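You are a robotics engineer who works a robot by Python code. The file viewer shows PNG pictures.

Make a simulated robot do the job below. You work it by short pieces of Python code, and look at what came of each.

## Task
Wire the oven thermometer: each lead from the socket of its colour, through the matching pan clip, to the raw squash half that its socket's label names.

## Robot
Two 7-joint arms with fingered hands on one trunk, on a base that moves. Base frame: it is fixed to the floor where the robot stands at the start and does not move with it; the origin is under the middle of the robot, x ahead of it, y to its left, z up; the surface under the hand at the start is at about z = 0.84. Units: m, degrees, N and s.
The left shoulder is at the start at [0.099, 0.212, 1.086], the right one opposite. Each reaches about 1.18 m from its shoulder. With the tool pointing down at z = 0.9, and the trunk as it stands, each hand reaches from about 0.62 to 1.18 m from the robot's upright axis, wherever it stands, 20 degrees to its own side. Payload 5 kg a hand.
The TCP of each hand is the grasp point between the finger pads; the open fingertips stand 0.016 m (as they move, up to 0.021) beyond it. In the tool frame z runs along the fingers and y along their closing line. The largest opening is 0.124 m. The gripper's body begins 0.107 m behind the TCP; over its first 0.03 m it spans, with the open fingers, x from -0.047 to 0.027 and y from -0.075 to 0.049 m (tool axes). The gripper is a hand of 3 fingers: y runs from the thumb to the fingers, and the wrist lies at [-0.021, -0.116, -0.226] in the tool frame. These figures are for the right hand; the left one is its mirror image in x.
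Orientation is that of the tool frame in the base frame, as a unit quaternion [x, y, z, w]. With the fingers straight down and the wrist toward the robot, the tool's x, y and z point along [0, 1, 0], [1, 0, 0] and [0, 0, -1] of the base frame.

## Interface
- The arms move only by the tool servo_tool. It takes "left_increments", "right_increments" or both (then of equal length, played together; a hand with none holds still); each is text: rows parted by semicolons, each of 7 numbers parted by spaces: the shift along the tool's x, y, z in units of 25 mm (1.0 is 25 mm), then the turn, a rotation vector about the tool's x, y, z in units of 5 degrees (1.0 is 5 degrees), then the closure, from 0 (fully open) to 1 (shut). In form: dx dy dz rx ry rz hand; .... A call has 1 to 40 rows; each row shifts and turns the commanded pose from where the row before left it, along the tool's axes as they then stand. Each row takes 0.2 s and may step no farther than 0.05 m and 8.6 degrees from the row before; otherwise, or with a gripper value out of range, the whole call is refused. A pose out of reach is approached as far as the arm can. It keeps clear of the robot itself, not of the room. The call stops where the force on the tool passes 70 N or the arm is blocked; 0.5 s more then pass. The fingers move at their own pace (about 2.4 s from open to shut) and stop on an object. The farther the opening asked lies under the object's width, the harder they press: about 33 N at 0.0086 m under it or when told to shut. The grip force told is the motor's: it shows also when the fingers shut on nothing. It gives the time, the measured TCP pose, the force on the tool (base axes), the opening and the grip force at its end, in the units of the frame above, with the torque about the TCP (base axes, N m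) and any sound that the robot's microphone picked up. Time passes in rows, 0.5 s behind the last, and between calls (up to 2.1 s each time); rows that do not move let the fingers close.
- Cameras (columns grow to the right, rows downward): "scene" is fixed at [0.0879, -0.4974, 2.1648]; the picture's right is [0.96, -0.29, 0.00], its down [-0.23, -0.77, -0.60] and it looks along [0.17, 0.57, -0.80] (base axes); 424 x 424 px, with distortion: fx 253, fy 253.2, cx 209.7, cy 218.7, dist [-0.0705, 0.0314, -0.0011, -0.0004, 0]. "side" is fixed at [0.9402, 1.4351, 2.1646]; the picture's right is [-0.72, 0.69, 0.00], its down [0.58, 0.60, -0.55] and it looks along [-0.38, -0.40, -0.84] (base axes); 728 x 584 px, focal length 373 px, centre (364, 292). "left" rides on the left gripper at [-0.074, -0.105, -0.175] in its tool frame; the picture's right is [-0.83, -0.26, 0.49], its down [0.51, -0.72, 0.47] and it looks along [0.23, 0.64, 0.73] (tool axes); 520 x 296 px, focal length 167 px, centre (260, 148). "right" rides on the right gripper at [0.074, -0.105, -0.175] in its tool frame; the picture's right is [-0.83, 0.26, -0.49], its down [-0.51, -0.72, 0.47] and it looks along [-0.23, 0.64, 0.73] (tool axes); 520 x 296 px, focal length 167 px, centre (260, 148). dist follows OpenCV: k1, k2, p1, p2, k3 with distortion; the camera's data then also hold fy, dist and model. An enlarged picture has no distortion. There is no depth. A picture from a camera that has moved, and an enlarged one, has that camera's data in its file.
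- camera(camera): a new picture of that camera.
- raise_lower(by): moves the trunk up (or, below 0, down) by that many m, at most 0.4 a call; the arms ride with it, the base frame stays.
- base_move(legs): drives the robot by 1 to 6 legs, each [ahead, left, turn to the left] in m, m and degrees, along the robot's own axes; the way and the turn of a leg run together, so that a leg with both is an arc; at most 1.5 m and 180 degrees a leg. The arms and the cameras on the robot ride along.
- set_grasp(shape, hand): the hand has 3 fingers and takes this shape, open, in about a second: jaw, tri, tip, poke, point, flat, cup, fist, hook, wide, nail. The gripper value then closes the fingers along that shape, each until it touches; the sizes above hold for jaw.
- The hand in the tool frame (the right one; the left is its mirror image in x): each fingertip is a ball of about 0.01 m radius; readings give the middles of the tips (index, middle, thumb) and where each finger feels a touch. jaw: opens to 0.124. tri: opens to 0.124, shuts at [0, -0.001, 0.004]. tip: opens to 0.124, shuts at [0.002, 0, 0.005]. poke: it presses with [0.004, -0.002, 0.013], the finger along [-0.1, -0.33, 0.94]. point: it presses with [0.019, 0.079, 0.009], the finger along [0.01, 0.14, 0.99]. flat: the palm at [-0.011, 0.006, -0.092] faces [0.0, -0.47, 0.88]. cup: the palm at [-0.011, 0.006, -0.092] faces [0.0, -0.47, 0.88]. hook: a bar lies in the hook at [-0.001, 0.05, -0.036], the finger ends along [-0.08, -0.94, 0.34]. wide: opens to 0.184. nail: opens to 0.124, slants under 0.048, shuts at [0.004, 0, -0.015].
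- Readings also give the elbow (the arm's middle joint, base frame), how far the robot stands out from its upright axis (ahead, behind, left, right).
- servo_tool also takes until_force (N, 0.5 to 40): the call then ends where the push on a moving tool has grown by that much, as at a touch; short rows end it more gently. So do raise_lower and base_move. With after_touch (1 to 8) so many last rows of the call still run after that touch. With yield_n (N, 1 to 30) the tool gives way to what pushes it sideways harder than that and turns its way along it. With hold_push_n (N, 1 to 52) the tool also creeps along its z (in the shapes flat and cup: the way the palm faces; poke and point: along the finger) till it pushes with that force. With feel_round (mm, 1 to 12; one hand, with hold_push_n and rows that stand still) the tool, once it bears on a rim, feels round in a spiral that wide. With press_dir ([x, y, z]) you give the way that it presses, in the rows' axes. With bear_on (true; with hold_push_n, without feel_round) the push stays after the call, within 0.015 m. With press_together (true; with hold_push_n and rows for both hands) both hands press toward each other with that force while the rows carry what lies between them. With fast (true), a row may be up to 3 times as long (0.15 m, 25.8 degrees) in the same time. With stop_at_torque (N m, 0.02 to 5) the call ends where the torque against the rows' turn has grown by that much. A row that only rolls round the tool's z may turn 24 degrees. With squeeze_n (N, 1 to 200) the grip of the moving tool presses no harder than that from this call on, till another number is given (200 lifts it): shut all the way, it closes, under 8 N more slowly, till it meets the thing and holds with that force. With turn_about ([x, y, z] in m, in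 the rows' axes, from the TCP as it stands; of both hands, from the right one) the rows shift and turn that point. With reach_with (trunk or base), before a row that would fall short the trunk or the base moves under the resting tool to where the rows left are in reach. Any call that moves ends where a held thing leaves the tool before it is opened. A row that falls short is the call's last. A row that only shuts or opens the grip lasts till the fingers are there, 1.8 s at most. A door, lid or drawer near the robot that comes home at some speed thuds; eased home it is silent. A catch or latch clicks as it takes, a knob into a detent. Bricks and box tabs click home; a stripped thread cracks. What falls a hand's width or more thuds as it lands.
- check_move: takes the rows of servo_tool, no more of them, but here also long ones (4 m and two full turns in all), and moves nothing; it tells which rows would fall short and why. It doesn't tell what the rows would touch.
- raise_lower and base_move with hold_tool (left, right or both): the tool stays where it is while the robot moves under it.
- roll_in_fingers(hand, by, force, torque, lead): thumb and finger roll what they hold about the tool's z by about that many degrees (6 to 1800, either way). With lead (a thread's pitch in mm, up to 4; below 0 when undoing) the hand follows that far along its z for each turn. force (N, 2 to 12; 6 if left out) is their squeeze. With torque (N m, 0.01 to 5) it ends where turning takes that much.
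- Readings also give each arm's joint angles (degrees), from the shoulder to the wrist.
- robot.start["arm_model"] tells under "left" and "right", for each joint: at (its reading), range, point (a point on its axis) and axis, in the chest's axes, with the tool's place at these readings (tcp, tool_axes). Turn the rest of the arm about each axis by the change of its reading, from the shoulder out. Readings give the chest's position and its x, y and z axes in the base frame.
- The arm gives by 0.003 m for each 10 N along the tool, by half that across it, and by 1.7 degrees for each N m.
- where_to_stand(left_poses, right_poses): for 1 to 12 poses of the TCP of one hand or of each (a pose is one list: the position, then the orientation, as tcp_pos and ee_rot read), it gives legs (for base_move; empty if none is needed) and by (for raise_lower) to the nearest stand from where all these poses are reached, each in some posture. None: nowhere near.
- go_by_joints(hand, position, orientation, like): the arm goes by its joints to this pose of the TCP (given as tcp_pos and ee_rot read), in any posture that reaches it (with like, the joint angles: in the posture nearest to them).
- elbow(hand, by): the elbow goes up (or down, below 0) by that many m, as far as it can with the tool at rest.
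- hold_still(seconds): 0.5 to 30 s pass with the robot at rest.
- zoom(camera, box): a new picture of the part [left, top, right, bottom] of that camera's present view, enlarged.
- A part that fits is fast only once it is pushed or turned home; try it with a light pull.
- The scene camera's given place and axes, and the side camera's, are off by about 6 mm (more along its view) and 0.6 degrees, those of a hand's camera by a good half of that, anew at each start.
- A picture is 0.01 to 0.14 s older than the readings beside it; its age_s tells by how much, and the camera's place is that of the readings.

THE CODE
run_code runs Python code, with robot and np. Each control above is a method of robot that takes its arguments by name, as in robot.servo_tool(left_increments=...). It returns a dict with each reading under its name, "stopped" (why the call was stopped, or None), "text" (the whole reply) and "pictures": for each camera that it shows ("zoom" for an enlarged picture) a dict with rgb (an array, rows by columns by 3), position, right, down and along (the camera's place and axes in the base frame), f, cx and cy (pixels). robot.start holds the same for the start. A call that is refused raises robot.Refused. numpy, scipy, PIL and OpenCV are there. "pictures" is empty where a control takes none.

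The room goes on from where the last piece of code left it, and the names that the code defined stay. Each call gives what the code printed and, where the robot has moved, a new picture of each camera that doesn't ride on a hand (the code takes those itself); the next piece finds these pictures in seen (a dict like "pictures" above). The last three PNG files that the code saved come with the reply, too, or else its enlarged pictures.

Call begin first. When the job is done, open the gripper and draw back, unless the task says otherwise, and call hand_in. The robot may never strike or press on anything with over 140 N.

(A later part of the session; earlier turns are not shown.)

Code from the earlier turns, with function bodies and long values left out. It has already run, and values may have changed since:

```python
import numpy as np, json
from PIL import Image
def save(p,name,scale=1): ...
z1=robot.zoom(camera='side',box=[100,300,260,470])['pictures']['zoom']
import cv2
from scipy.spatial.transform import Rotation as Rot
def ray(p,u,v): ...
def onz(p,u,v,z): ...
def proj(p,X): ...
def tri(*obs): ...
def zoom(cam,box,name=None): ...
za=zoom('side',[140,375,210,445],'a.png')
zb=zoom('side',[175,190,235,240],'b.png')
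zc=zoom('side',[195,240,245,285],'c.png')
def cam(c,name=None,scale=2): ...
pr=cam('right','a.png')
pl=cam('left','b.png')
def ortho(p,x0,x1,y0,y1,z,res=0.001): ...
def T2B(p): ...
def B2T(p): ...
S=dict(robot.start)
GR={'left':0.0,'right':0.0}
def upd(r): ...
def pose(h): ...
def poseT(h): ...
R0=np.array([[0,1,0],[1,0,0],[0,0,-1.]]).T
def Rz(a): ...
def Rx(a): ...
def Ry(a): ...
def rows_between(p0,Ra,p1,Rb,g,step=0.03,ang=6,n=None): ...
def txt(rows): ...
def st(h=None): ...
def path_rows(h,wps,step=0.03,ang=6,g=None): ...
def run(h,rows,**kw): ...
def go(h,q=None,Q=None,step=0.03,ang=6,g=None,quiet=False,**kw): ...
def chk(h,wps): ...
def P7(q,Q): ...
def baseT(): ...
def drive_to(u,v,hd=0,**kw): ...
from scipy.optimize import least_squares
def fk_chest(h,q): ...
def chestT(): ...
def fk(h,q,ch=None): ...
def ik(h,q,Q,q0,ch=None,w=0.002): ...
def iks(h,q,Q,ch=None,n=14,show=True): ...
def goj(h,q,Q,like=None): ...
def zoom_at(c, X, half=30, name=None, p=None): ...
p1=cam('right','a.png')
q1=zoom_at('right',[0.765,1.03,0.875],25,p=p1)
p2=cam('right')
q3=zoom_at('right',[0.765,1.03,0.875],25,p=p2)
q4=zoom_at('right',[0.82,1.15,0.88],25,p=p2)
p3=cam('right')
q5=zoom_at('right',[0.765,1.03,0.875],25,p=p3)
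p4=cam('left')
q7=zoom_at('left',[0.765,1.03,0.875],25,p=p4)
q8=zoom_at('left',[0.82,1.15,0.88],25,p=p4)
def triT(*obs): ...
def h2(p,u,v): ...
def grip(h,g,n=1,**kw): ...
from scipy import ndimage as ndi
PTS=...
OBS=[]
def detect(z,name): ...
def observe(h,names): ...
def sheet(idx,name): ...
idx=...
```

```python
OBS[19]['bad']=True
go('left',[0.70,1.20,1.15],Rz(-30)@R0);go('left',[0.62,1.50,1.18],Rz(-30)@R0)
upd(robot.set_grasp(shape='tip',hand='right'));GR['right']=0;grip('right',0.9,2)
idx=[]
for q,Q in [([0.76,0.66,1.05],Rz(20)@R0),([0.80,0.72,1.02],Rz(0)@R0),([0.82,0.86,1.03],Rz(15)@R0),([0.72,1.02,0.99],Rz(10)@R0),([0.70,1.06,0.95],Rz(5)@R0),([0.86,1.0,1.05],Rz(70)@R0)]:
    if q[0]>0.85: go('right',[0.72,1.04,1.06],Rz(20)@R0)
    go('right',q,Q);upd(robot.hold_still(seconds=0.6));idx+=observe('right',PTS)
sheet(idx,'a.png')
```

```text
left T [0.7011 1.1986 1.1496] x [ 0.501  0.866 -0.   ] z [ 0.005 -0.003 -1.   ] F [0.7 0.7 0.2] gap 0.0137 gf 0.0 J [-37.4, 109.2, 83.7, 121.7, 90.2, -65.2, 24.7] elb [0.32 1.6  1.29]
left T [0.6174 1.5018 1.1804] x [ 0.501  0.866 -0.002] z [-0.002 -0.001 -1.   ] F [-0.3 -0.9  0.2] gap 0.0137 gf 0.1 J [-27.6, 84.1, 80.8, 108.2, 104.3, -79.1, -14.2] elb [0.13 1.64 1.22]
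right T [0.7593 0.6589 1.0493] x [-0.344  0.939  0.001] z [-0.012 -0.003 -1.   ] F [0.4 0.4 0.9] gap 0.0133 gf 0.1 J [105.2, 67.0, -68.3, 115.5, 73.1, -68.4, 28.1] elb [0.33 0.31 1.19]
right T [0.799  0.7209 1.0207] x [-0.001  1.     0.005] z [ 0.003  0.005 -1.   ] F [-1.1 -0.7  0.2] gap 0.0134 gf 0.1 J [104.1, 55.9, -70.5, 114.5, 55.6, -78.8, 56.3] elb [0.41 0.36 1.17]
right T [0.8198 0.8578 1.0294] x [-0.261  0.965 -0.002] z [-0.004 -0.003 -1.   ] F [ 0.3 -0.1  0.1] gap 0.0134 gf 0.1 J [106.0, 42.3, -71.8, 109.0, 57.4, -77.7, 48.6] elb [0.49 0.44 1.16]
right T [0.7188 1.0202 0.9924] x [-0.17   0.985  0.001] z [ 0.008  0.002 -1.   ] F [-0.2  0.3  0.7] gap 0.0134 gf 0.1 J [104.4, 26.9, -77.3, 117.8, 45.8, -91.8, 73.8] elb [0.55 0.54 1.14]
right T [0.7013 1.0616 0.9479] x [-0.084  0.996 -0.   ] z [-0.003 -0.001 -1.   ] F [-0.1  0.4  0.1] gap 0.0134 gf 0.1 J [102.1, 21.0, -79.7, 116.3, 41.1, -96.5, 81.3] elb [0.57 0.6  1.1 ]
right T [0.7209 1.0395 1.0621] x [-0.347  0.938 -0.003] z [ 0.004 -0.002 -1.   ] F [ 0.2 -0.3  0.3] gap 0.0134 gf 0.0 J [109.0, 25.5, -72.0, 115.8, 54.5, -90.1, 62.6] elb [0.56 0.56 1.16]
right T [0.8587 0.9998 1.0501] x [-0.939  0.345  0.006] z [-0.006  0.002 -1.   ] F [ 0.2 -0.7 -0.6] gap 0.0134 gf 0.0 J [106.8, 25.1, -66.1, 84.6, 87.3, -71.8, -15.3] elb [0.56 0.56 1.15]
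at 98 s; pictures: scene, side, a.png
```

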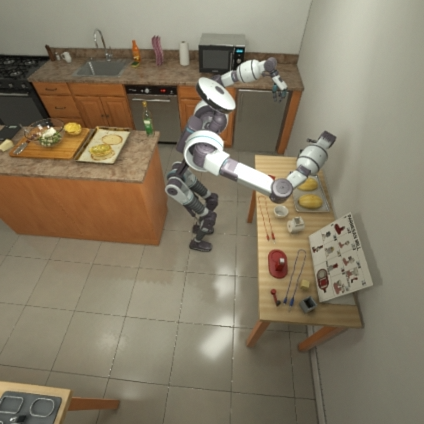

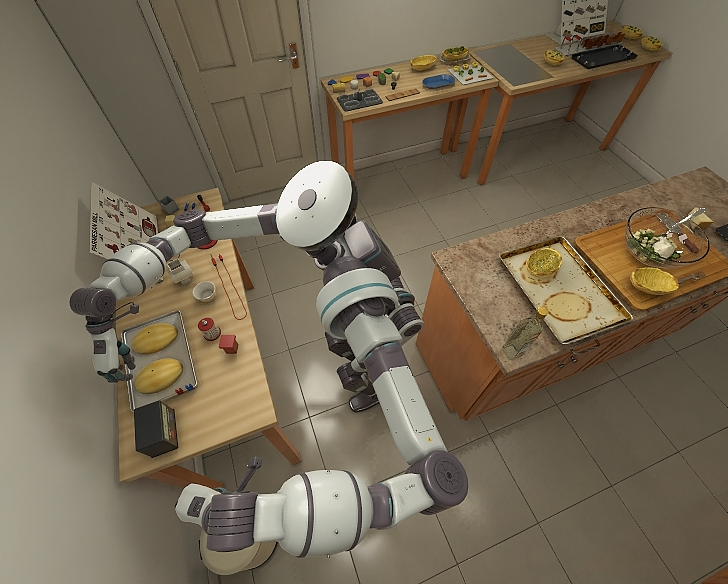

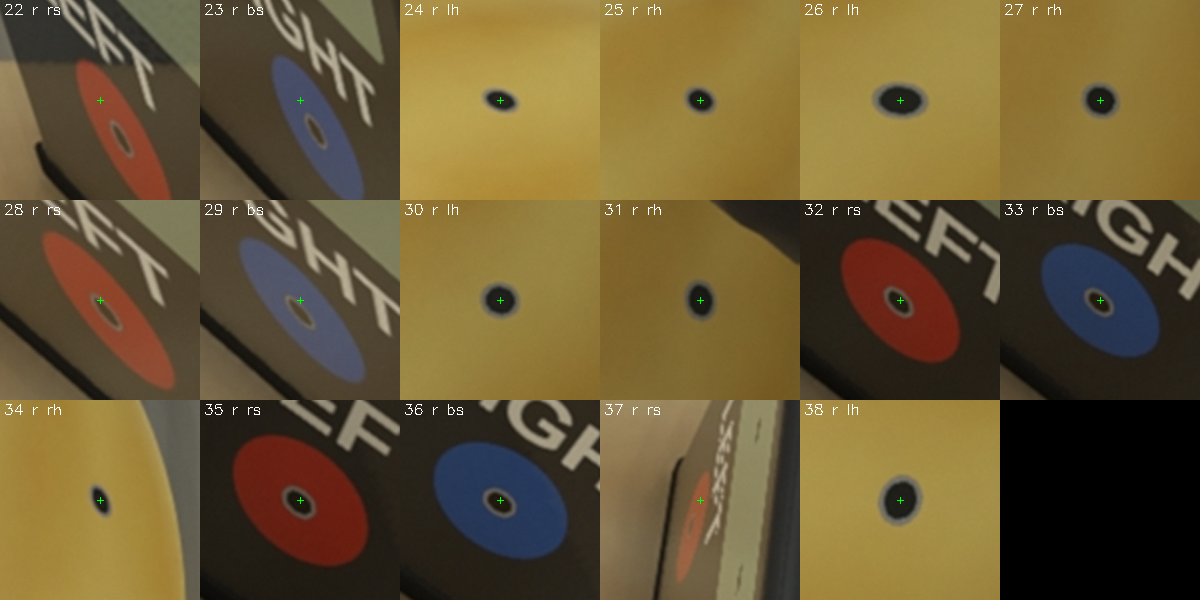

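```python
fix={22:(21,38),23:(15,31),28:(7,11),29:(0,12),32:(-2,1),33:(-1,1),35:(-2,2),36:(-1,2),19:(16,0),8:(1,2),9:(1,2),11:(1,1),12:(2,2),15:(3,1),16:(2,2),4:(1,1),5:(2,1),0:(1,0),1:(1,1)}
for i,(a,b) in fix.items():
    o=OBS[i];o.setdefault('uv0',o['uv']);o['uv']=(o['uv0'][0]+a/2,o['uv0'][1]+b/2)
OBS[19]['bad']=False;OBS[37]['bad']=True
CAL={'left':np.zeros(6),'right':np.zeros(6),'side':np.zeros(6),'scene':np.zeros(6)}
def corr(p,c):
    M=np.array([p['right'],p['down'],p['along']],float).T
    U,_,Vt=np.linalg.svd(M);M=U@Vt
    M2=M@Rot.from_rotvec(c[3:]).as_matrix();q=dict(p)
    q['position']=np.array(p['position'])+M@c[:3];q['right'],q['down'],q['along']=M2.T
    return q
names=list(PTS)
def res(x,ret=False):
    cal={'left':x[:6],'right':x[6:12]};P={n:x[12+3*i:15+3*i] for i,n in enumerate(names)};r=[]
    for o in OBS:
        if o.get('bad'): continue
        z=corr(o['z'],cal[o['h']]);oo,d=ray(z,*o['uv']);X=T2B(P[o['n']])-oo
        r.append((X-d*(X@d))*1000)
    if ret: return np.array(r)
    return np.r_[np.ravel(r)/0.4,x[:3]/0.003,x[6:9]/0.003,x[3:6]/0.006,x[9:12]/0.006]
x0=np.r_[np.zeros(12),np.concatenate([PTS[n] for n in names])]
s=least_squares(res,x0,loss='soft_l1',x_scale=0.001)
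print(s.x[:6],s.x[6:12]);print(s.x[12:].reshape(-1,3));print(np.linalg.norm(res(s.x,True),axis=1).round(2))
cov=np.linalg.inv(s.jac.T@s.jac);print(np.sqrt(np.diag(cov))*1000)
CAL['left']=s.x[:6];CAL['right']=s.x[6:12]
for i,n in enumerate(names): PTS[n]=s.x[12+3*i:15+3*i].copy()
```

```text
[-0.0006  0.0016  0.0002 -0.0082  0.0028  0.0023] [-0.0004  0.0054 -0.004   0.0131 -0.0026 -0.0012]
[[0.8134 1.1809 0.8812]
 [0.8138 1.1209 0.8807]
 [0.8523 0.9377 0.9043]
 [0.856  0.771  0.9039]]
[0.57 0.38 0.44 0.45 0.59 0.44 0.35 0.25 0.66 0.82 1.04 0.86 0.96 1.15 1.39 0.16 0.23 0.11 0.29 0.1  0.65 0.72 0.19 0.22 0.52 0.88 0.49 0.76 0.88
 0.89 0.93 1.59 1.26 1.05 0.24 0.72 1.07 0.37]
[1.5281 1.3747 1.9875 1.265  1.5054 0.9888 1.5629 1.637  2.0446 2.9672 2.4968 0.8461 0.4427 0.5093 2.686  0.3959 0.5015 2.6822 0.4561 0.5002 2.7146
 0.6186 0.5881 2.7962]
at 98 s; pictures: none, as the robot has not moved
```

```python
def camc(p,c): return corr(p,CAL[c])
# side camera correction
so=[(za,346,493,PTS['rs']),(za,332,351,PTS['bs']),(z1,269,243,PTS['lh']),(z1,256,112,PTS['rh']),(z1,699,418,np.array([0.4867,1.2565,0.841])),(zc,243,179,B2T([0.7044,0.155,0.848]))]
def rs_(c):
    r=[]
    for k,(p,u,v,X) in enumerate(so):
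        o,d=ray(corr(p,c),u,v);Y=T2B(X)-o;r+=list((Y-d*(Y@d))*1000/(0.7 if k<4 else 3))
    return np.r_[r,c[:3]/0.008,c[3:]/0.01]
s=least_squares(rs_,np.zeros(6),x_scale=0.001);CAL['side']=s.x;print(s.x,rs_(s.x)[:18].round(1))
def Rplug(a,b):
    w=np.array([0,-np.sin(np.radians(b)),-np.cos(np.radians(b))]);u=np.array([1.,0,0]);a=np.radians(a)
    z=np.sin(a)*u+np.cos(a)*w;x=-np.cos(a)*u+np.sin(a)*w
    return np.array([x,np.cross(z,x),z]).T
def Rpick(yaw,a): return Rz(yaw)@R0@Ry(-a)
print(Rpick(0,30),Rpick(0,30)@np.array([-np.cos(np.radians(30)),0,0.5]))
def Rprobe(yaw,a): return Rz(yaw)@R0@Ry(90-a)
print(Rprobe(0,45),Rprobe(0,45)@np.array([-.707,0,.707]))
for b in (0,20,35):
    print('plug b',b);iks('left',[0.80,1.12,0.881],Rplug(30,b))
print('probe');iks('right',[0.856,0.771,0.93],Rprobe(0,45))
c,C=chestT();ch=(c+np.array([-0.2,-0.95,0]),C)
print('pick');iks('left',[0.61,0.068,0.85],Rpick(-24,30),ch)
print('high');_=iks('left',[0.64,0.068,1.72],Rpick(-24,30),ch)
print('high2');_=iks('left',[0.64,0.068,1.72],Rpick(-24,80),ch)
```

```text
[ 0.0028  0.0005 -0.0028  0.0074 -0.0094 -0.0009] [-0.   0.3 -0.2  0.1  0.  -0.  -0.2  0.1 -0.1 -0.3 -0.5  0.4  0.8  0.4 -0.1  1.2 -0.2 -0. ]
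[[ 0.     1.     0.   ]
 [ 0.866  0.    -0.5  ]
 [-0.5    0.    -0.866]] [ 0. -1. -0.]
[[ 0.      1.      0.    ]
 [ 0.7071  0.      0.7071]
 [ 0.7071  0.     -0.7071]] [ 0.      0.     -0.9998]
plug b 0
[  48.   -9.  -12.  111.  -50. -105.   89.] elbow [0.33 1.08 0.79] wrist [0.67 1.   1.07]
[ 104.   38.  -93.  111.   40. -113.  170.] elbow [0.53 1.42 1.13] wrist [0.67 1.01 1.07]
[ 48. -11. -10. 111. 128. 103. -93.] elbow [0.32 1.06 0.8 ] wrist [0.67 1.   1.07]
[ 136.   26. -133.  111.   63.  -89. -170.] elbow [0.57 1.34 1.33] wrist [0.67 1.   1.07]
[ 128.   31. -122.  111. -123.   97.    5.] elbow [0.56 1.38 1.28] wrist [0.67 1.   1.07]
plug b 20
[ 118.   45. -106.  115. -126.   88.    1.] elbow [0.5  1.47 1.21] wrist [0.67 1.07 1.09]
[  80.   41.  -59.  115.   33. -109.  159.] elbow [0.45 1.45 1.  ] wrist [0.67 1.07 1.09]
[ 50. -13.  -1. 115. 145. 108. -91.] elbow [0.33 1.05 0.81] wrist [0.67 1.07 1.09]
[ 136.   37. -129.  115.   62.  -74. -170.] elbow [0.52 1.42 1.32] wrist [0.67 1.07 1.09]
[  50.   -7.   -5.  115.  -29. -111.   95.] elbow [0.34 1.1  0.8 ] wrist [0.67 1.07 1.09]
plug b 35
[ 108.   52.  -94.  116. -125.   78.   -2.] elbow [0.46 1.51 1.17] wrist [0.67 1.13 1.1 ]
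[  67.   40.  -41.  116.   36. -102.  155.] elbow [0.4  1.45 0.94] wrist [0.67 1.13 1.1 ]
[ 51. -16.   8. 116. 158. 110. -90.] elbow [0.34 1.04 0.81] wrist [0.67 1.13 1.1 ]
[ 137.   44. -131.  116.   63.  -59. -170.] elbow [0.49 1.47 1.32] wrist [0.67 1.13 1.1 ]
[  50.   -7.    2.  116.  -14. -113.  100.] elbow [0.34 1.1  0.8 ] wrist [0.67 1.13 1.1 ]
probe
[  92.   58.  -74.  100.  -98.   31. -129.] elbow [0.38 0.35 1.11] wrist [0.74 0.6  1.07]
[ 73.  52. -46. 100.  75. -44.  47.] elbow [0.36 0.38 1.02] wrist [0.74 0.6  1.07]
pick
[ 76.  44. -54.  99.  73. -53.  27.] elbow [0.22 0.52 0.99] wrist [0.56 0.23 1.03]
[ 138.   35. -145.   99.   14.    5.  129.] elbow [0.33 0.47 1.33] wrist [0.56 0.23 1.03]
[  96.   50.  -83.   99.  -97.   37. -148.] elbow [0.25 0.55 1.1 ] wrist [0.56 0.24 1.03]
high
high2
[134.  19. -26.  49. 105. -84.  55.] elbow [0.37 0.35 1.38] wrist [0.63 0.32 1.74]
[ 136.   23.  -38.   49.  -64.   79. -127.] elbow [0.35 0.37 1.39] wrist [0.63 0.32 1.74]
at 98 s; pictures: none, as the robot has not moved
```

```python
sdc=camc(seen['side'],'side')
for a in [(250,197),(330,182)]: print('wall base',B2T(onz(sdc,*a,0.0)))
for a in [(345,118),(498,83)]: print('other table',B2T(onz(sdc,*a,0.8)))
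zbc=camc(zb,'side')
o,d=ray(zbc,259,280)
for z in (0.92,0.94,0.96,0.98): print('post top',z,B2T(onz(zbc,259,280,z)))
print('post foot',B2T(onz(zbc,307,490,0.853)),B2T(onz(zbc,392,468,0.853)))
for n,a in dict(plug_tip=(245,141),plug_front=(239,160),plug_back=(222,204),probe_tip=(179,110),probe_front=(161,160),probe_back=(136,230),crank=(385,205),knob=(297,75)).items(): print(n,B2T(onz(zbc,*a,0.848)))
go('right',[0.70,0.90,1.20],Rz(40)@R0);go('right',[0.62,0.70,1.25],Rz(30)@R0)
for j,pts in iks('left',[0.62,1.35,1.2],Rpick(-10,20)): pass
```

```text
wall base [ 0.3591 -0.917   0.    ]
wall base [-0.3285 -0.8472  0.    ]
other table [-0.3711 -0.4587  0.8   ]
other table [-1.509  -0.4622  0.8   ]
post top 0.92 [0.6023 0.2101 0.92  ]
post top 0.94 [0.5978 0.2338 0.94  ]
post top 0.96 [0.5932 0.2575 0.96  ]
post top 0.98 [0.5887 0.2812 0.98  ]
post foot [0.6145 0.2605 0.853 ] [0.5804 0.261  0.853 ]
plug_tip [0.6134 0.0357 0.848 ]
plug_front [0.6173 0.0469 0.848 ]
plug_back [0.6276 0.0719 0.848 ]
probe_tip [0.638 0.005 0.848]
probe_front [0.649  0.0343 0.848 ]
probe_back [0.664  0.0745 0.848 ]
crank [0.5621 0.0986 0.848 ]
knob [0.5867 0.0015 0.848 ]
right T [0.6997 0.899  1.1978] x [-0.644  0.765 -0.002] z [ 0.002 -0.    -1.   ] F [0.  0.  0.1] gap 0.0134 gf 0.0 J [117.4, 43.3, -62.3, 117.3, 81.9, -83.1, 32.3] elb [0.5  0.43 1.23]
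right T [0.6229 0.7009 1.2502] x [-0.502  0.865  0.006] z [-0.005  0.004 -1.   ] F [-0.1 -0.2 -0.4] gap 0.0134 gf 0.0 J [118.0, 67.8, -53.0, 124.9, 94.6, -87.0, 28.0] elb [0.33 0.3  1.24]
[ 77.  96. -27. 120. 108. -65.  26.] elbow [0.14 1.64 1.27] wrist [0.52 1.47 1.4 ]
[ 37. 140. -21. 120.  -8.  31. 155.] elbow [0.12 1.48 1.59] wrist [0.52 1.47 1.4 ]
[158. -19. 105. 120.  89.  97.  84.] elbow [0.49 1.04 1.52] wrist [0.52 1.47 1.4 ]
[ 14.  86.  41. 120. 103. -74.  28.] elbow [0.17 1.64 1.21] wrist [0.52 1.47 1.4 ]
[  91.   94.  -40.  120.  -73.   67. -154.] elbow [0.14 1.64 1.26] wrist [0.52 1.47 1.4 ]
[158. -19. 104. 120. -90. -98. -96.] elbow [0.5  1.04 1.51] wrist [0.52 1.47 1.4 ]
[  17.   86.   38.  120.  -77.   74. -152.] elbow [0.17 1.64 1.21] wrist [0.52 1.47 1.4 ]
at 103 s; pictures: scene, side
```

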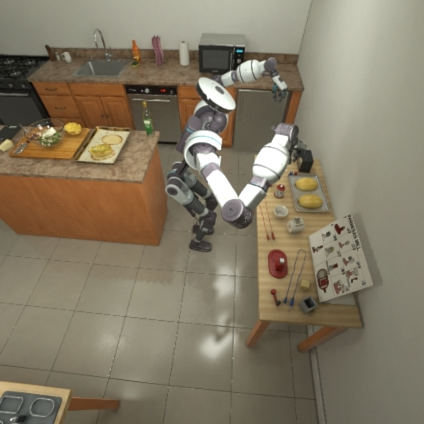

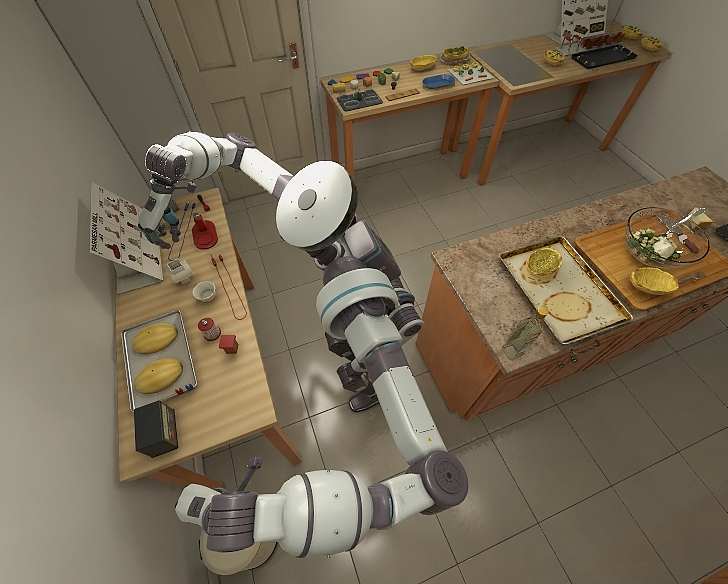

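```python
j,e,a,pts=ik('left',np.array([0.72,1.18,1.22]),Rpick(-24,25),[105,60,-80,110,-95,60,-150],w=0.01);print(j,e,a,pts[3])
goj('left',[0.72,1.18,1.22],Rpick(-24,25),j)
```

```text
[ 117.9051   68.2415  -65.285   110.4204  -74.9778   69.5929 -150.5367] 4.8164025086742335e-06 0.0026086782707546636 [0.3485 1.5922 1.2392]
stopped None
left T [0.7203 1.1805 1.2204] x [ 0.365  0.829 -0.424] z [-0.173 -0.387 -0.906] F [ 0.1  0.4 -0.2] gap 0.0137 gf 0.0 J [116.4, 67.7, -62.4, 110.2, -75.5, 71.1, -149.9] elb [0.35 1.59 1.23]
at 113 s; pictures: scene, side
```

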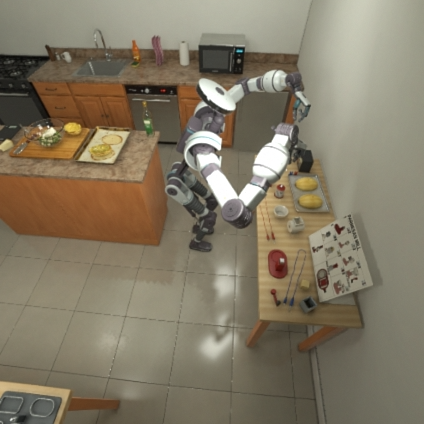

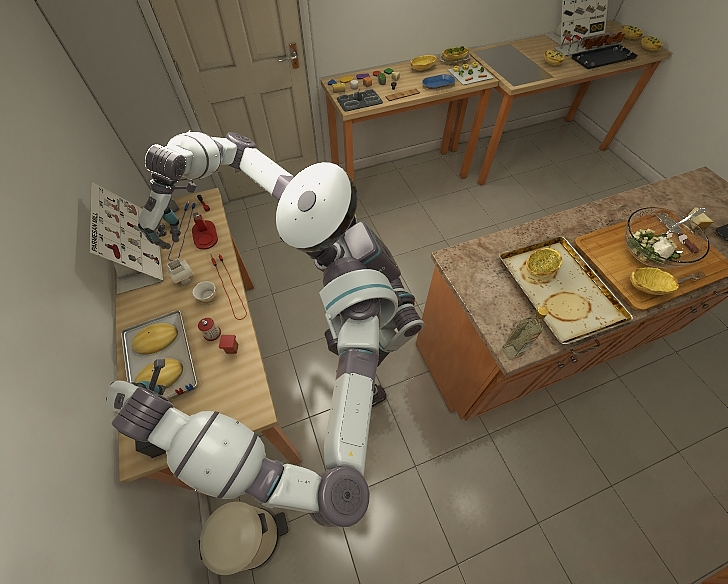

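```python
drive_to(0.03,0.45);drive_to(-0.08,0.05);st()
```

```text
stopped None [ 0.025  0.451 -0.5  ] [0.737, 0.265, 0.731, 0.735]
stopped None [-0.081  0.055 -0.2  ] [0.736, 0.265, 0.731, 0.735]
left T [0.5824 0.2864 1.2189] x [ 0.358  0.832 -0.425] z [-0.17  -0.389 -0.905] F [ 0.3 -0.1 -0.1] gap 0.0137 gf 0.0 J [116.4, 67.8, -62.3, 110.2, -75.4, 71.1, -150.0] elb [0.21 0.7  1.23]
right T [ 0.4863 -0.1938  1.2492] x [-0.506  0.862  0.007] z [-0.004  0.006 -1.   ] F [-0.2  0.8 -0.7] gap 0.0134 gf 0.0 J [120.3, 68.0, -54.7, 124.7, 95.2, -86.8, 28.0] elb [ 0.2  -0.59  1.25]
at 122 s; pictures: scene, side
```

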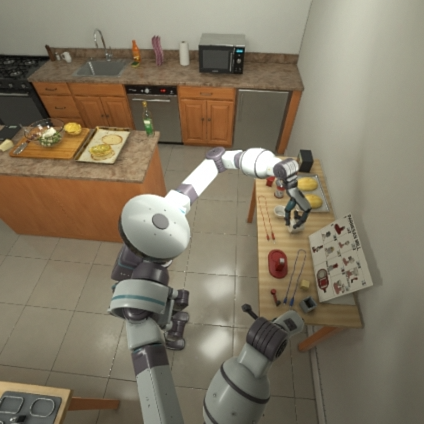

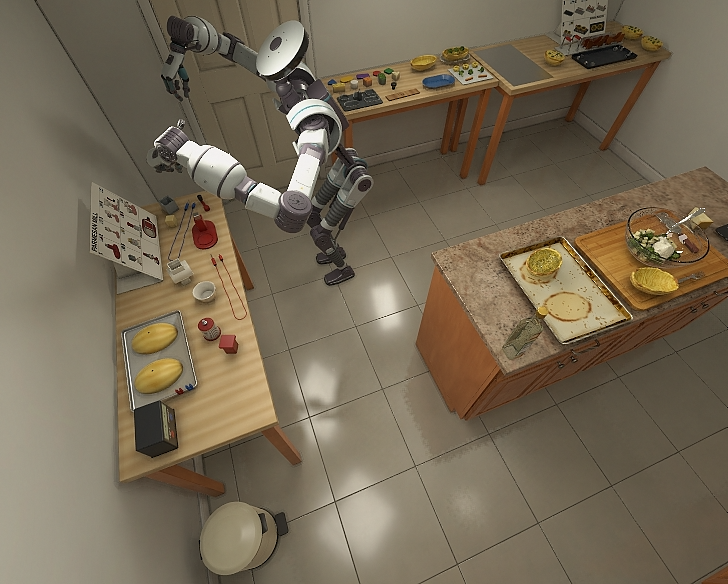

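```python
Rvr=Rx(30)@Rz(80)@R0
print(chk('right',[([0.62,-0.18,1.1],Rz(60)@R0),([0.64,-0.13,0.92],Rvr)]))
go('right',[0.62,-0.18,1.1],Rz(60)@R0);go('right',[0.64,-0.13,0.92],Rvr)
RP=Rpick(-22,25)
go('left',[0.62,0.08,1.12],RP);go('left',[0.622,0.075,0.96],RP)
grip('left',0.8,2)
def look(c,X,half=25,name=None,scale=2):
    z=zoom_at(c,X,half);z=camc(z,c)
    if name: save(z,name,scale)
    return z
PL=np.array([0.625,0.06,0.848])
l1=look('left',PL,30,'a.png');r1=look('right',PL,25,'b.png');cam('right','c.png');
```

```text
every row is in reach
right fingertips at the last pose, as now bent (base frame): [[0.549, -0.349, 0.924], [0.542, -0.4, 0.966], [0.536, -0.375, 0.909]]
right T [ 0.6211 -0.1797  1.1013] x [-0.868  0.497  0.01 ] z [-0.01   0.003 -1.   ] F [-0.8  0.4  0.2] gap 0.0134 gf 0.0 J [104.9, 58.9, -59.0, 105.8, 98.4, -74.9, -15.3] elb [ 0.26 -0.55  1.17]
right T [ 0.6433 -0.1305  0.9182] x [-0.985  0.155  0.072] z [ 0.014  0.495 -0.868] F [0.2 0.1 1. ] gap 0.0134 gf 0.0 J [77.5, 53.5, -51.1, 91.7, 126.7, -59.6, -65.1] elb [ 0.24 -0.53  1.04]
left T [0.6214 0.0783 1.1211] x [ 0.346  0.838 -0.421] z [-0.16  -0.39  -0.907] F [-1.   0.2  0.1] gap 0.0137 gf 0.0 J [112.7, 48.4, -70.9, 112.8, -97.9, 62.7, -128.2] elb [0.34 0.6  1.2 ]
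left T [0.62   0.0743 0.9605] x [ 0.335  0.843 -0.422] z [-0.156 -0.392 -0.907] F [-0.2 -0.6  0.6] gap 0.0137 gf 0.1 J [100.5, 49.2, -76.2, 113.9, -111.3, 52.3, -126.8] elb [0.32 0.6  1.13]
at 131 s; pictures: scene, side, a.png, b.png, c.png
```

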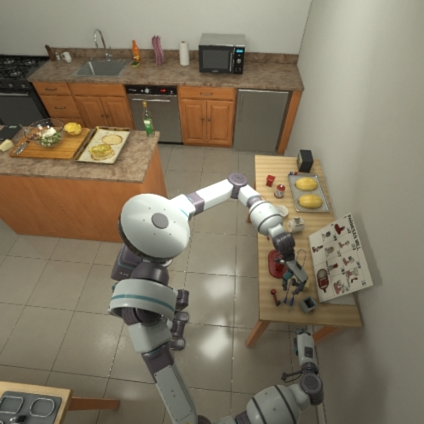

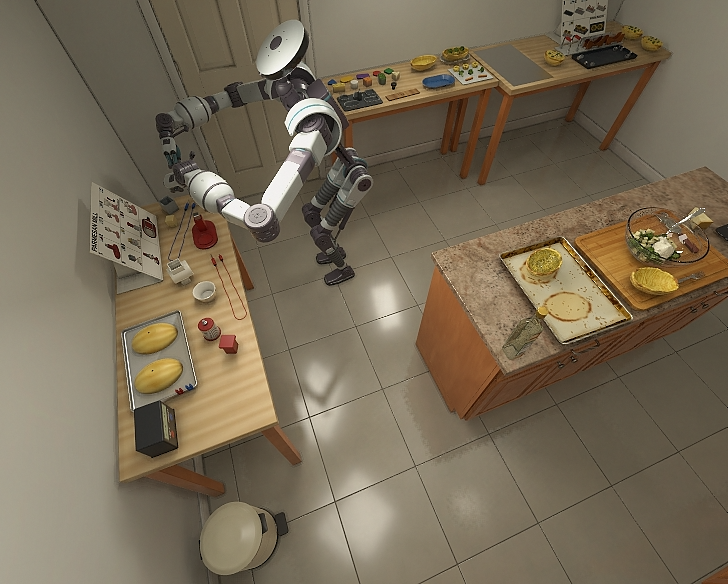

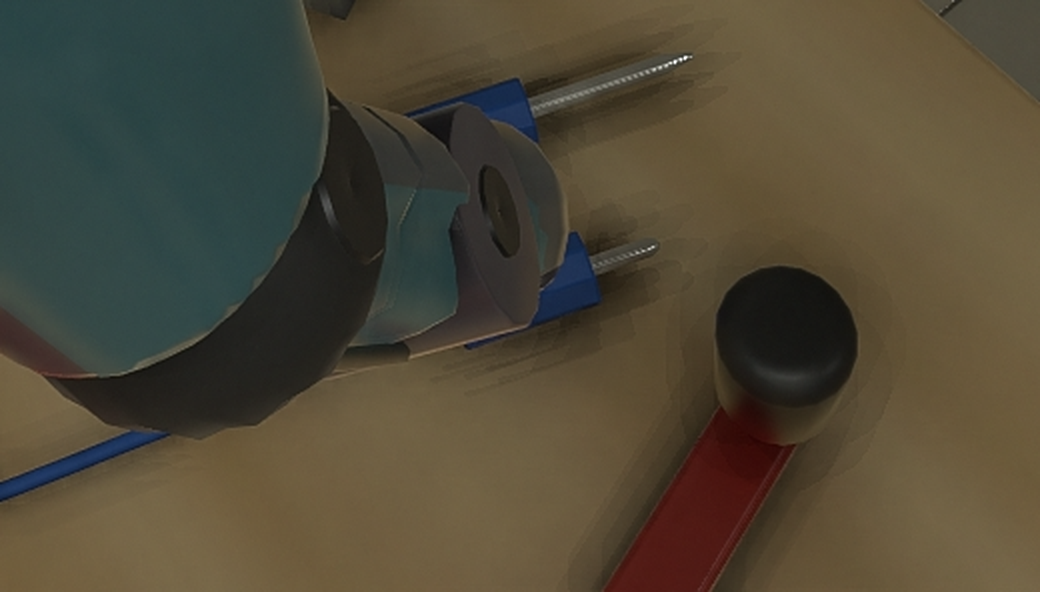

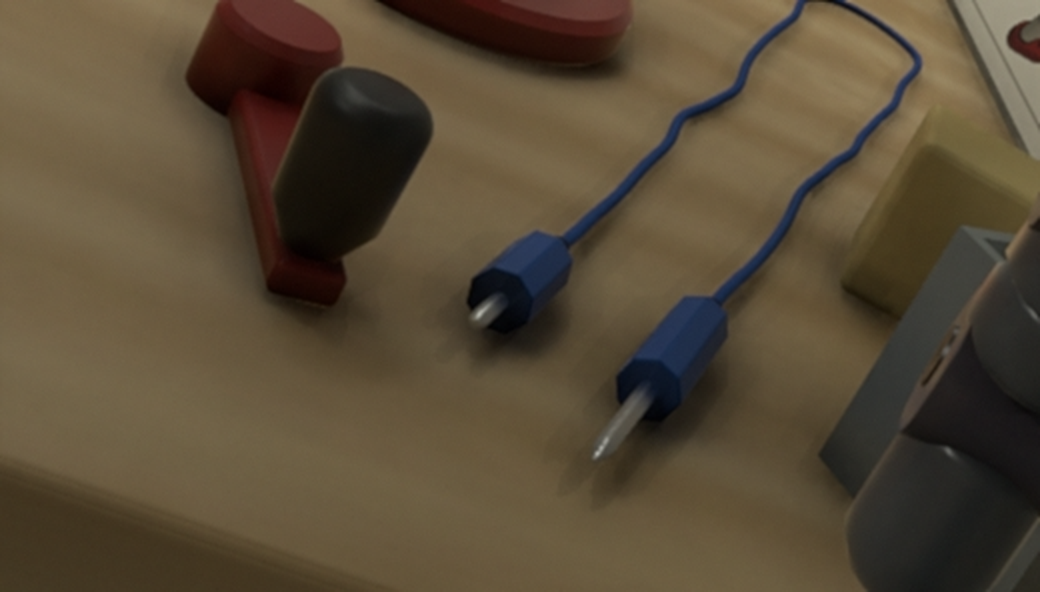

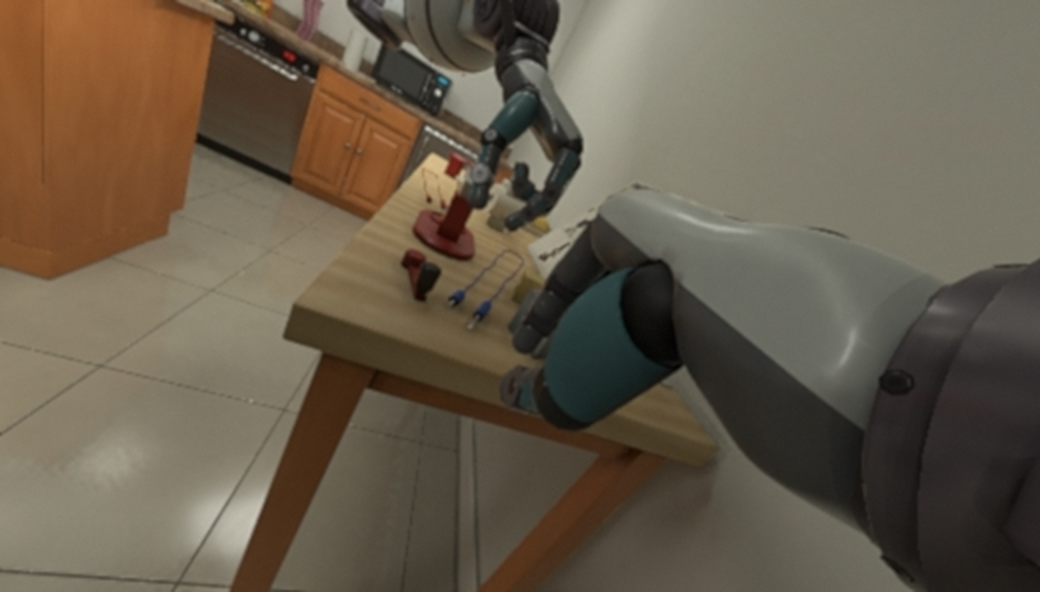

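```python
a1=triT(h2(l1,660,245),h2(r1,477,322));print('plug tip',a1)
a2=triT(h2(l1,589,268),h2(r1,499,301));print('plug front',a2)
a3=triT(h2(l1,694,56),h2(r1,594,461));print('probe tip',a3)
a4=triT(h2(l1,528,106),h2(r1,649,391));print('probe front',a4)
def onzT(p,u,v,z): return B2T(onz(p,u/2,v/2,z))
z0=0.849
print('plug back (top edge)',onzT(r1,545,233,z0+0.0065),'front top edge',onzT(r1,504,272,z0+0.0065))
print('probe back',onzT(r1,700,297,z0+0.0065),onzT(r1,655,362,z0+0.0065))
print('plug width',onzT(r1,468,292,z0),onzT(r1,531,310,z0))
print('knob top',triT(h2(l1,787,335),h2(r1,380,98)))
print('cable',onzT(l1,0,491,0.843),onzT(l1,150,437,0.843))
print('hopper',onzT(r1,820,455,0.841),onzT(r1,843,285,0.841))
```

```text
plug tip (array([0.6129, 0.0367, 0.8492]), [0.0008, 0.0008])
plug front (array([0.6176, 0.0497, 0.8488]), [0.0003, 0.0003])
probe tip (array([0.6377, 0.0048, 0.8484]), [0.0005, 0.0005])
probe front (array([0.65  , 0.0376, 0.8491]), [0.0002, 0.0002])
plug back (top edge) [0.6244 0.0742 0.8555] front top edge [0.6159 0.049  0.8555]
probe back [0.6607 0.0755 0.8555] [0.6483 0.0378 0.8555]
plug width [0.6114 0.048  0.849 ] [0.6247 0.0513 0.849 ]
knob top (array([0.5792, 0.0406, 0.8818]), [0.0004, 0.0004])
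cable [0.6548 0.1564 0.843 ] [0.6456 0.1302 0.843 ]
hopper [0.696  0.0564 0.841 ] [0.7152 0.1524 0.841 ]
at 131 s; pictures: none, as the robot has not moved
```

```python
def gop(h,X,Q,pt,**kw):
    return go(h,np.array(X)-Q@np.array(pt),Q,**kw)
def fine(h,X,Q,pt,n=2,**kw):
    for i in range(n):
        p,R=poseT(h);e=np.array(X)-(p+R@np.array(pt))
        if np.linalg.norm(e)<0.0005 and Rot.from_matrix(R.T@Q).magnitude()<0.007: break
        gop(h,X,Q,pt,quiet=True,**kw)
    p,R=poseT(h);print('err mm',((np.array(X)-(p+R@np.array(pt)))*1000).round(1),'deg',np.degrees(Rot.from_matrix(R@Q.T).as_rotvec()).round(1))
def tips(h):
    p,R=poseT(h);return p+np.array(S[h+'_fingertips'])@R.T
ax=np.array([np.sin(np.radians(19)),np.cos(np.radians(19)),0]);nn=np.array([ax[1],-ax[0],0])
G=np.array([0.6176,0.0497,0.852])+0.016*ax
RP=Rpick(-13,25);PC=np.array([-0.001,0,0.0045])
grip('left',0.82,2)
gop('left',G+[0,0,0.05]-0.002*nn,RP,PC,step=0.015)
fine('left',G+[0,0,0.02]-0.002*nn,RP,PC,step=0.008)
print(tips('left'),S['left_finger_gap'],(tips('left')-G)@np.array([ax,nn,[0,0,1]]).T)
l1=look('left',G,25,'a.png');r1=look('right',G+[0,0,0.01],25,'b.png');cam('right','c.png');
```

```text
left T [0.6209 0.0689 0.9049] x [ 0.205  0.883 -0.423] z [-0.098 -0.411 -0.906] F [-0.7  0.  -1.2] gap 0.0235 gf 0.1 J [96.6, 48.3, -78.3, 115.4, -125.3, 52.3, -112.3] elb [0.32 0.6  1.1 ]
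err mm [ 0.2  0.4 -0.5] deg [-0.1  0.2 -0.4]
[[0.6414 0.0593 0.8724]
 [0.6251 0.1038 0.9215]
 [0.599  0.0721 0.8734]] 0.0235 [[ 0.0008  0.0194  0.0204]
 [ 0.0376 -0.0105  0.0695]
 [-0.0009 -0.0248  0.0214]]
at 134 s; pictures: scene, side, a.png, b.png, c.png
```

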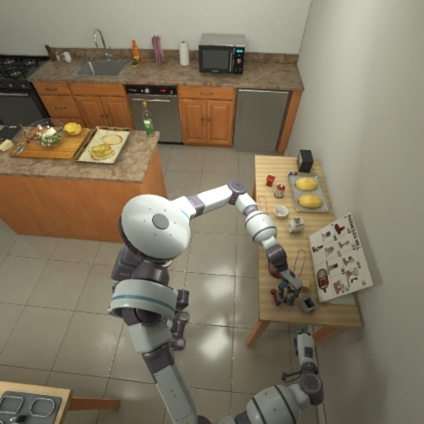

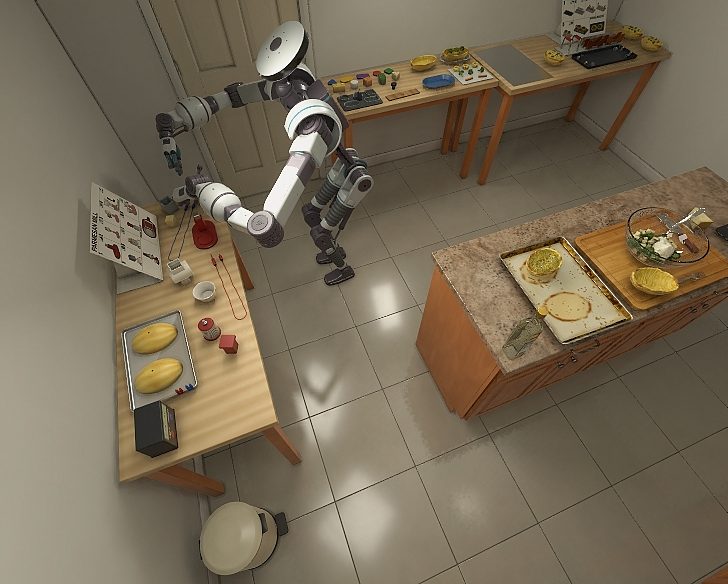

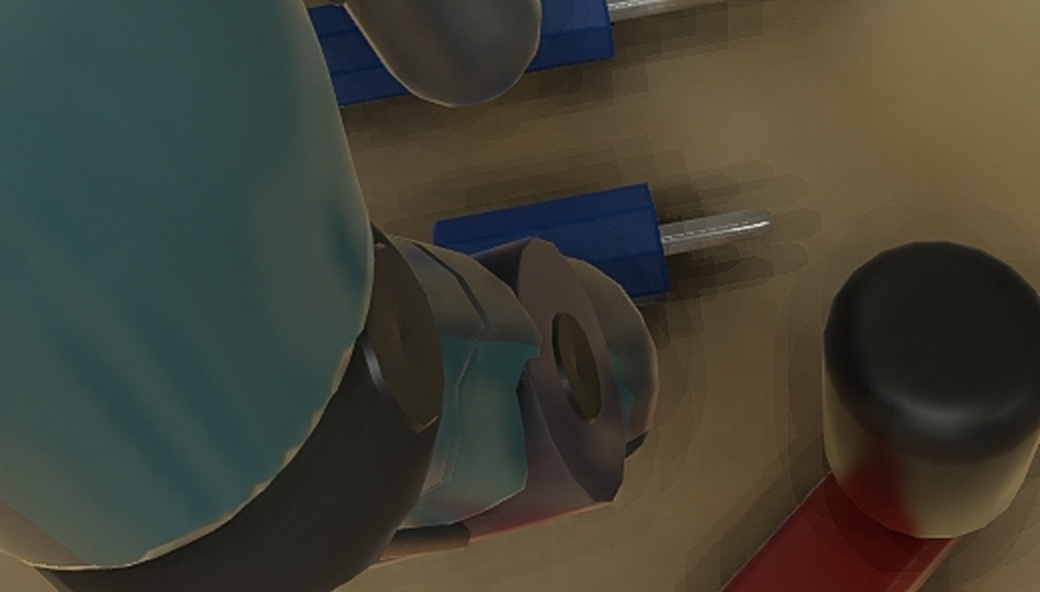

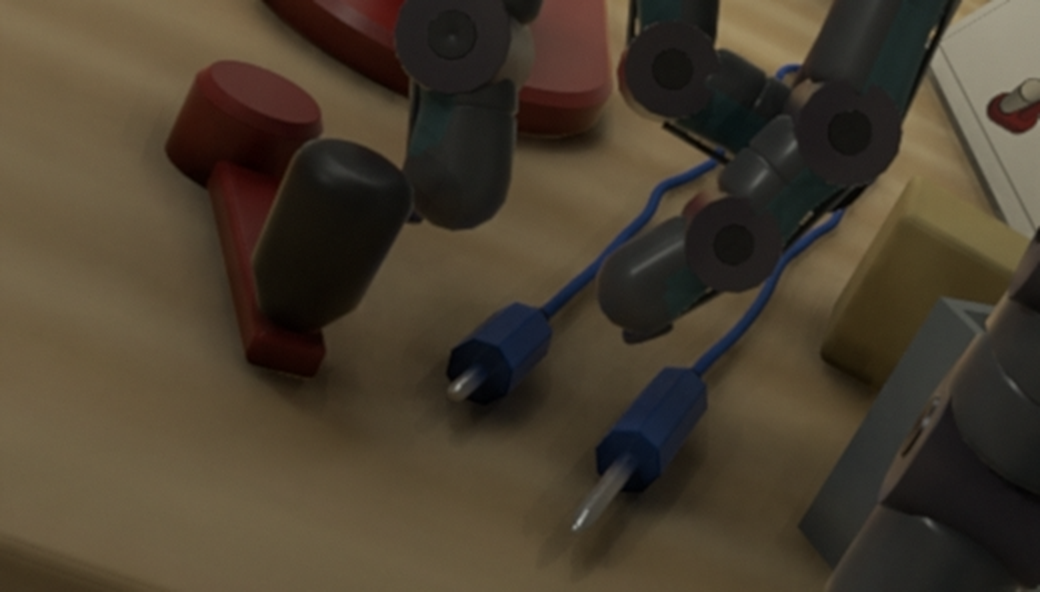

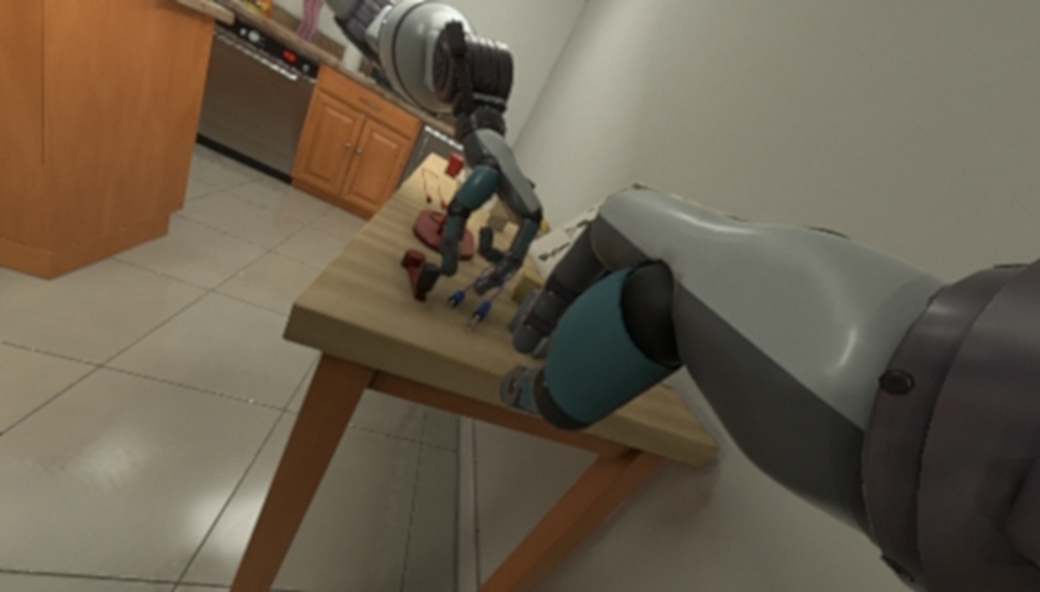

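```python
def rel(h,d,step=0.004,quiet=False,**kw):
    p,R=poseT(h);return go(h,p+np.array(d,float),R,step=step,quiet=quiet,**kw)
r=rel('left',np.array([0,0,-0.026])-0.0015*nn,step=0.002,until_force=2.5)
print(r['text'][:900])
print((tips('left')-G)@np.array([ax,nn,[0,0,1]]).T)
l1=look('left',G,25,'a.png');r1=look('right',G+[0,0,0.01],20,'b.png')
```

```text
STOPPED stopped in row 13 (left hand): the force on the tool changed by as much as was asked; the commanded pose now lies on the row's line, as far along as the tool got
left T [0.6215 0.0695 0.8557] x [ 0.207  0.882 -0.423] z [-0.101 -0.411 -0.906] F [-0.   0.3  0.4] gap 0.0239 gf 0.0 J [92.8, 47.6, -79.2, 113.3, -129.2, 49.3, -112.3] elb [0.32 0.59 1.07]
clock: 137.4
left_tcp_pos: [0.6011, -0.1726, 0.8557]
left_ee_rot: [0.869, 0.446, -0.194, 0.097]
left_force: [0.1, 0.3, 0.4]
left_torque: [-0.01, 0.02, 0.0]
left_finger_gap: 0.0239
left_grasp_force: 0.0
left_shape: tip
left_fingertips: [[-0.0017, 0.0215, 0.0049], [0.0133, -0.0048, -0.0562], [0.0003, -0.0227, 0.003]]
left_touch: [-, -, [0.0075, -0.0242, 0.015]]
left_joint angles: [92.8, 47.6, -79.2, 113.3, -129.2, 49.3, -112.3]
left_elbow: [0.5169, 0.4265, 1.0736]
right_tcp_pos: [0.5429, -0.3643, 0.9189]
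right_ee_rot: [0.27, 0.928, 0.253, 0.034]
right_force: [0.9, -0.8, -0.3]
right_torque: [0.04, -0.03, 0.02]
right_finger_gap: 0.0134
right_grasp_force: 0.2
right_shape: tip
right_fingertips: [[0.0025, 0.0161, 0.0052], [-0.0133, -0.0038, -0.0567], [0.0004, -0.0175, 0.0025]]
right_joint angles: [77.8, 53.6, -51.1, 91.9, 126.5, -59.6, -64.7]
right_elbow: [0.0169, -0.5803, 1.037]
left joints al
[[ 0.0025  0.019  -0.0001]
 [ 0.0392 -0.0109  0.049 ]
 [ 0.0007 -0.0252  0.001 ]]
at 137 s; pictures: scene, side, a.png, b.png
```

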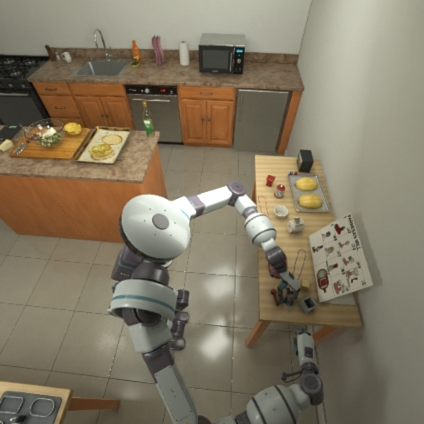

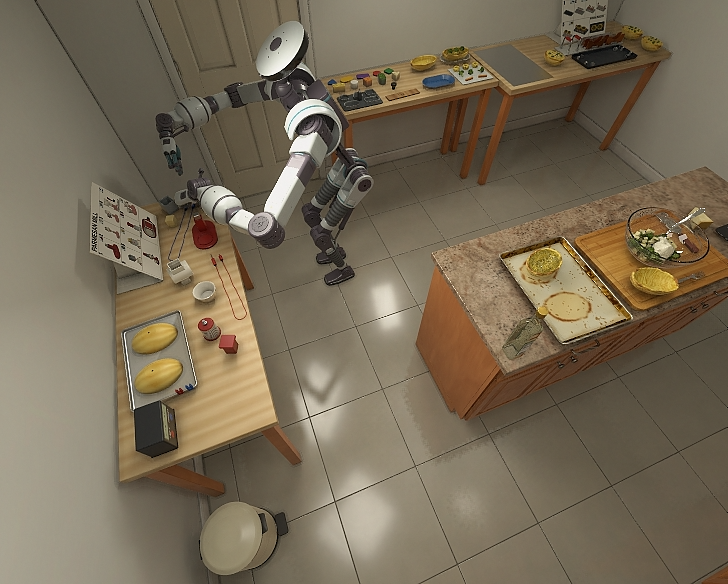

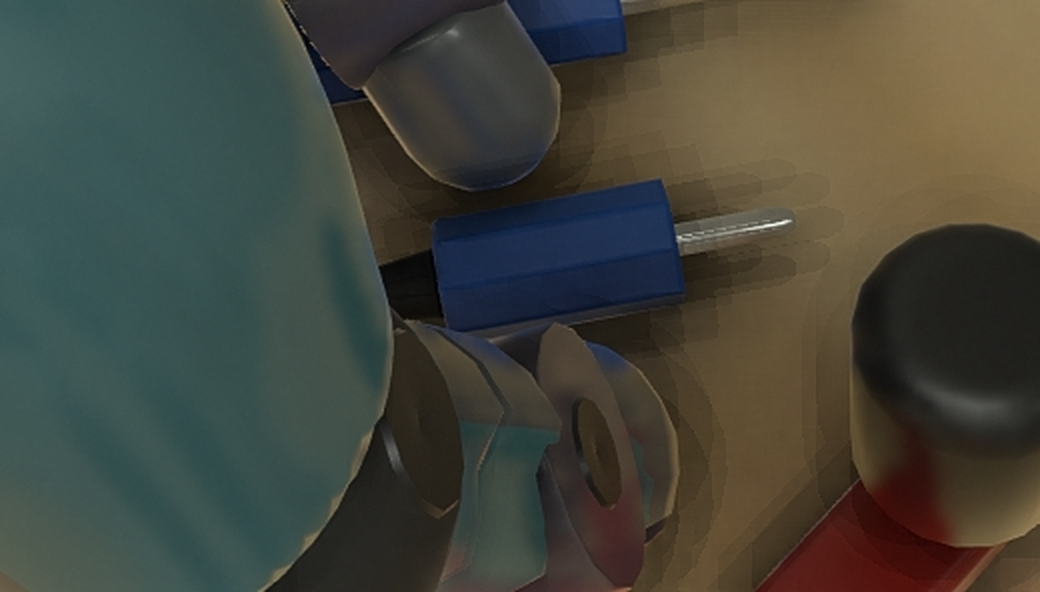

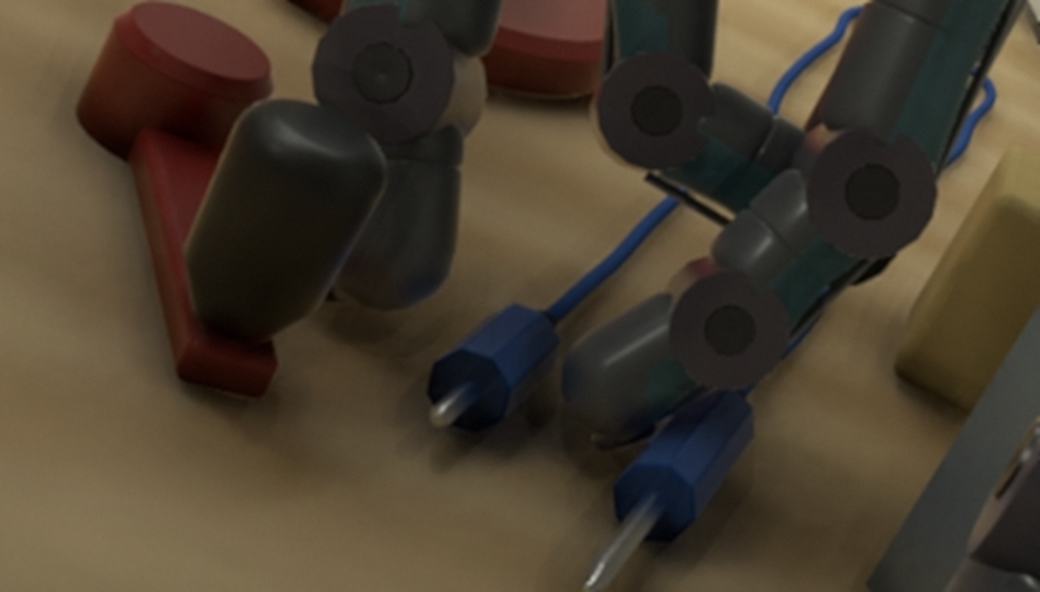

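```python
rel('left',0.002*nn-0.002*ax+[0,0,0.0002],step=0.001)
r=grip('left',1.0,3,squeeze_n=20)
st('left');print(S['left_fingertips'],r.get('left_touch'))
print((tips('left')-G)@np.array([ax,nn,[0,0,1]]).T)
l1=look('left',G,25,'a.png');r1=look('right',G+[0,0,0.01],20,'b.png')
```

```text
left T [0.623  0.0662 0.8571] x [ 0.207  0.882 -0.423] z [-0.101 -0.411 -0.906] F [-0.3 -0.   0.5] gap 0.024 gf 0.1 J [92.8, 47.2, -79.2, 113.2, -129.4, 49.5, -112.2] elb [0.32 0.59 1.07]
left T [0.6227 0.066  0.8608] x [ 0.207  0.881 -0.424] z [-0.096 -0.414 -0.905] F [ 0.8 -0.9  7.6] gap 0.0075 gf 16.9 J [93.0, 47.3, -79.1, 113.3, -129.2, 49.5, -112.2] elb [0.32 0.59 1.07]
[[-0.0044, 0.0064, 0.0029], [0.0124, -0.0041, -0.0626], [-0.0012, -0.0065, -0.0005]] [[-0.0001, 0.003, 0.0082], None, [-0.0002, -0.0021, 0.0069]]
[[-0.0035  0.0065  0.0081]
 [ 0.0383 -0.0084  0.0602]
 [-0.0005 -0.0068  0.0098]]
at 140 s; pictures: scene, side, a.png, b.png
```

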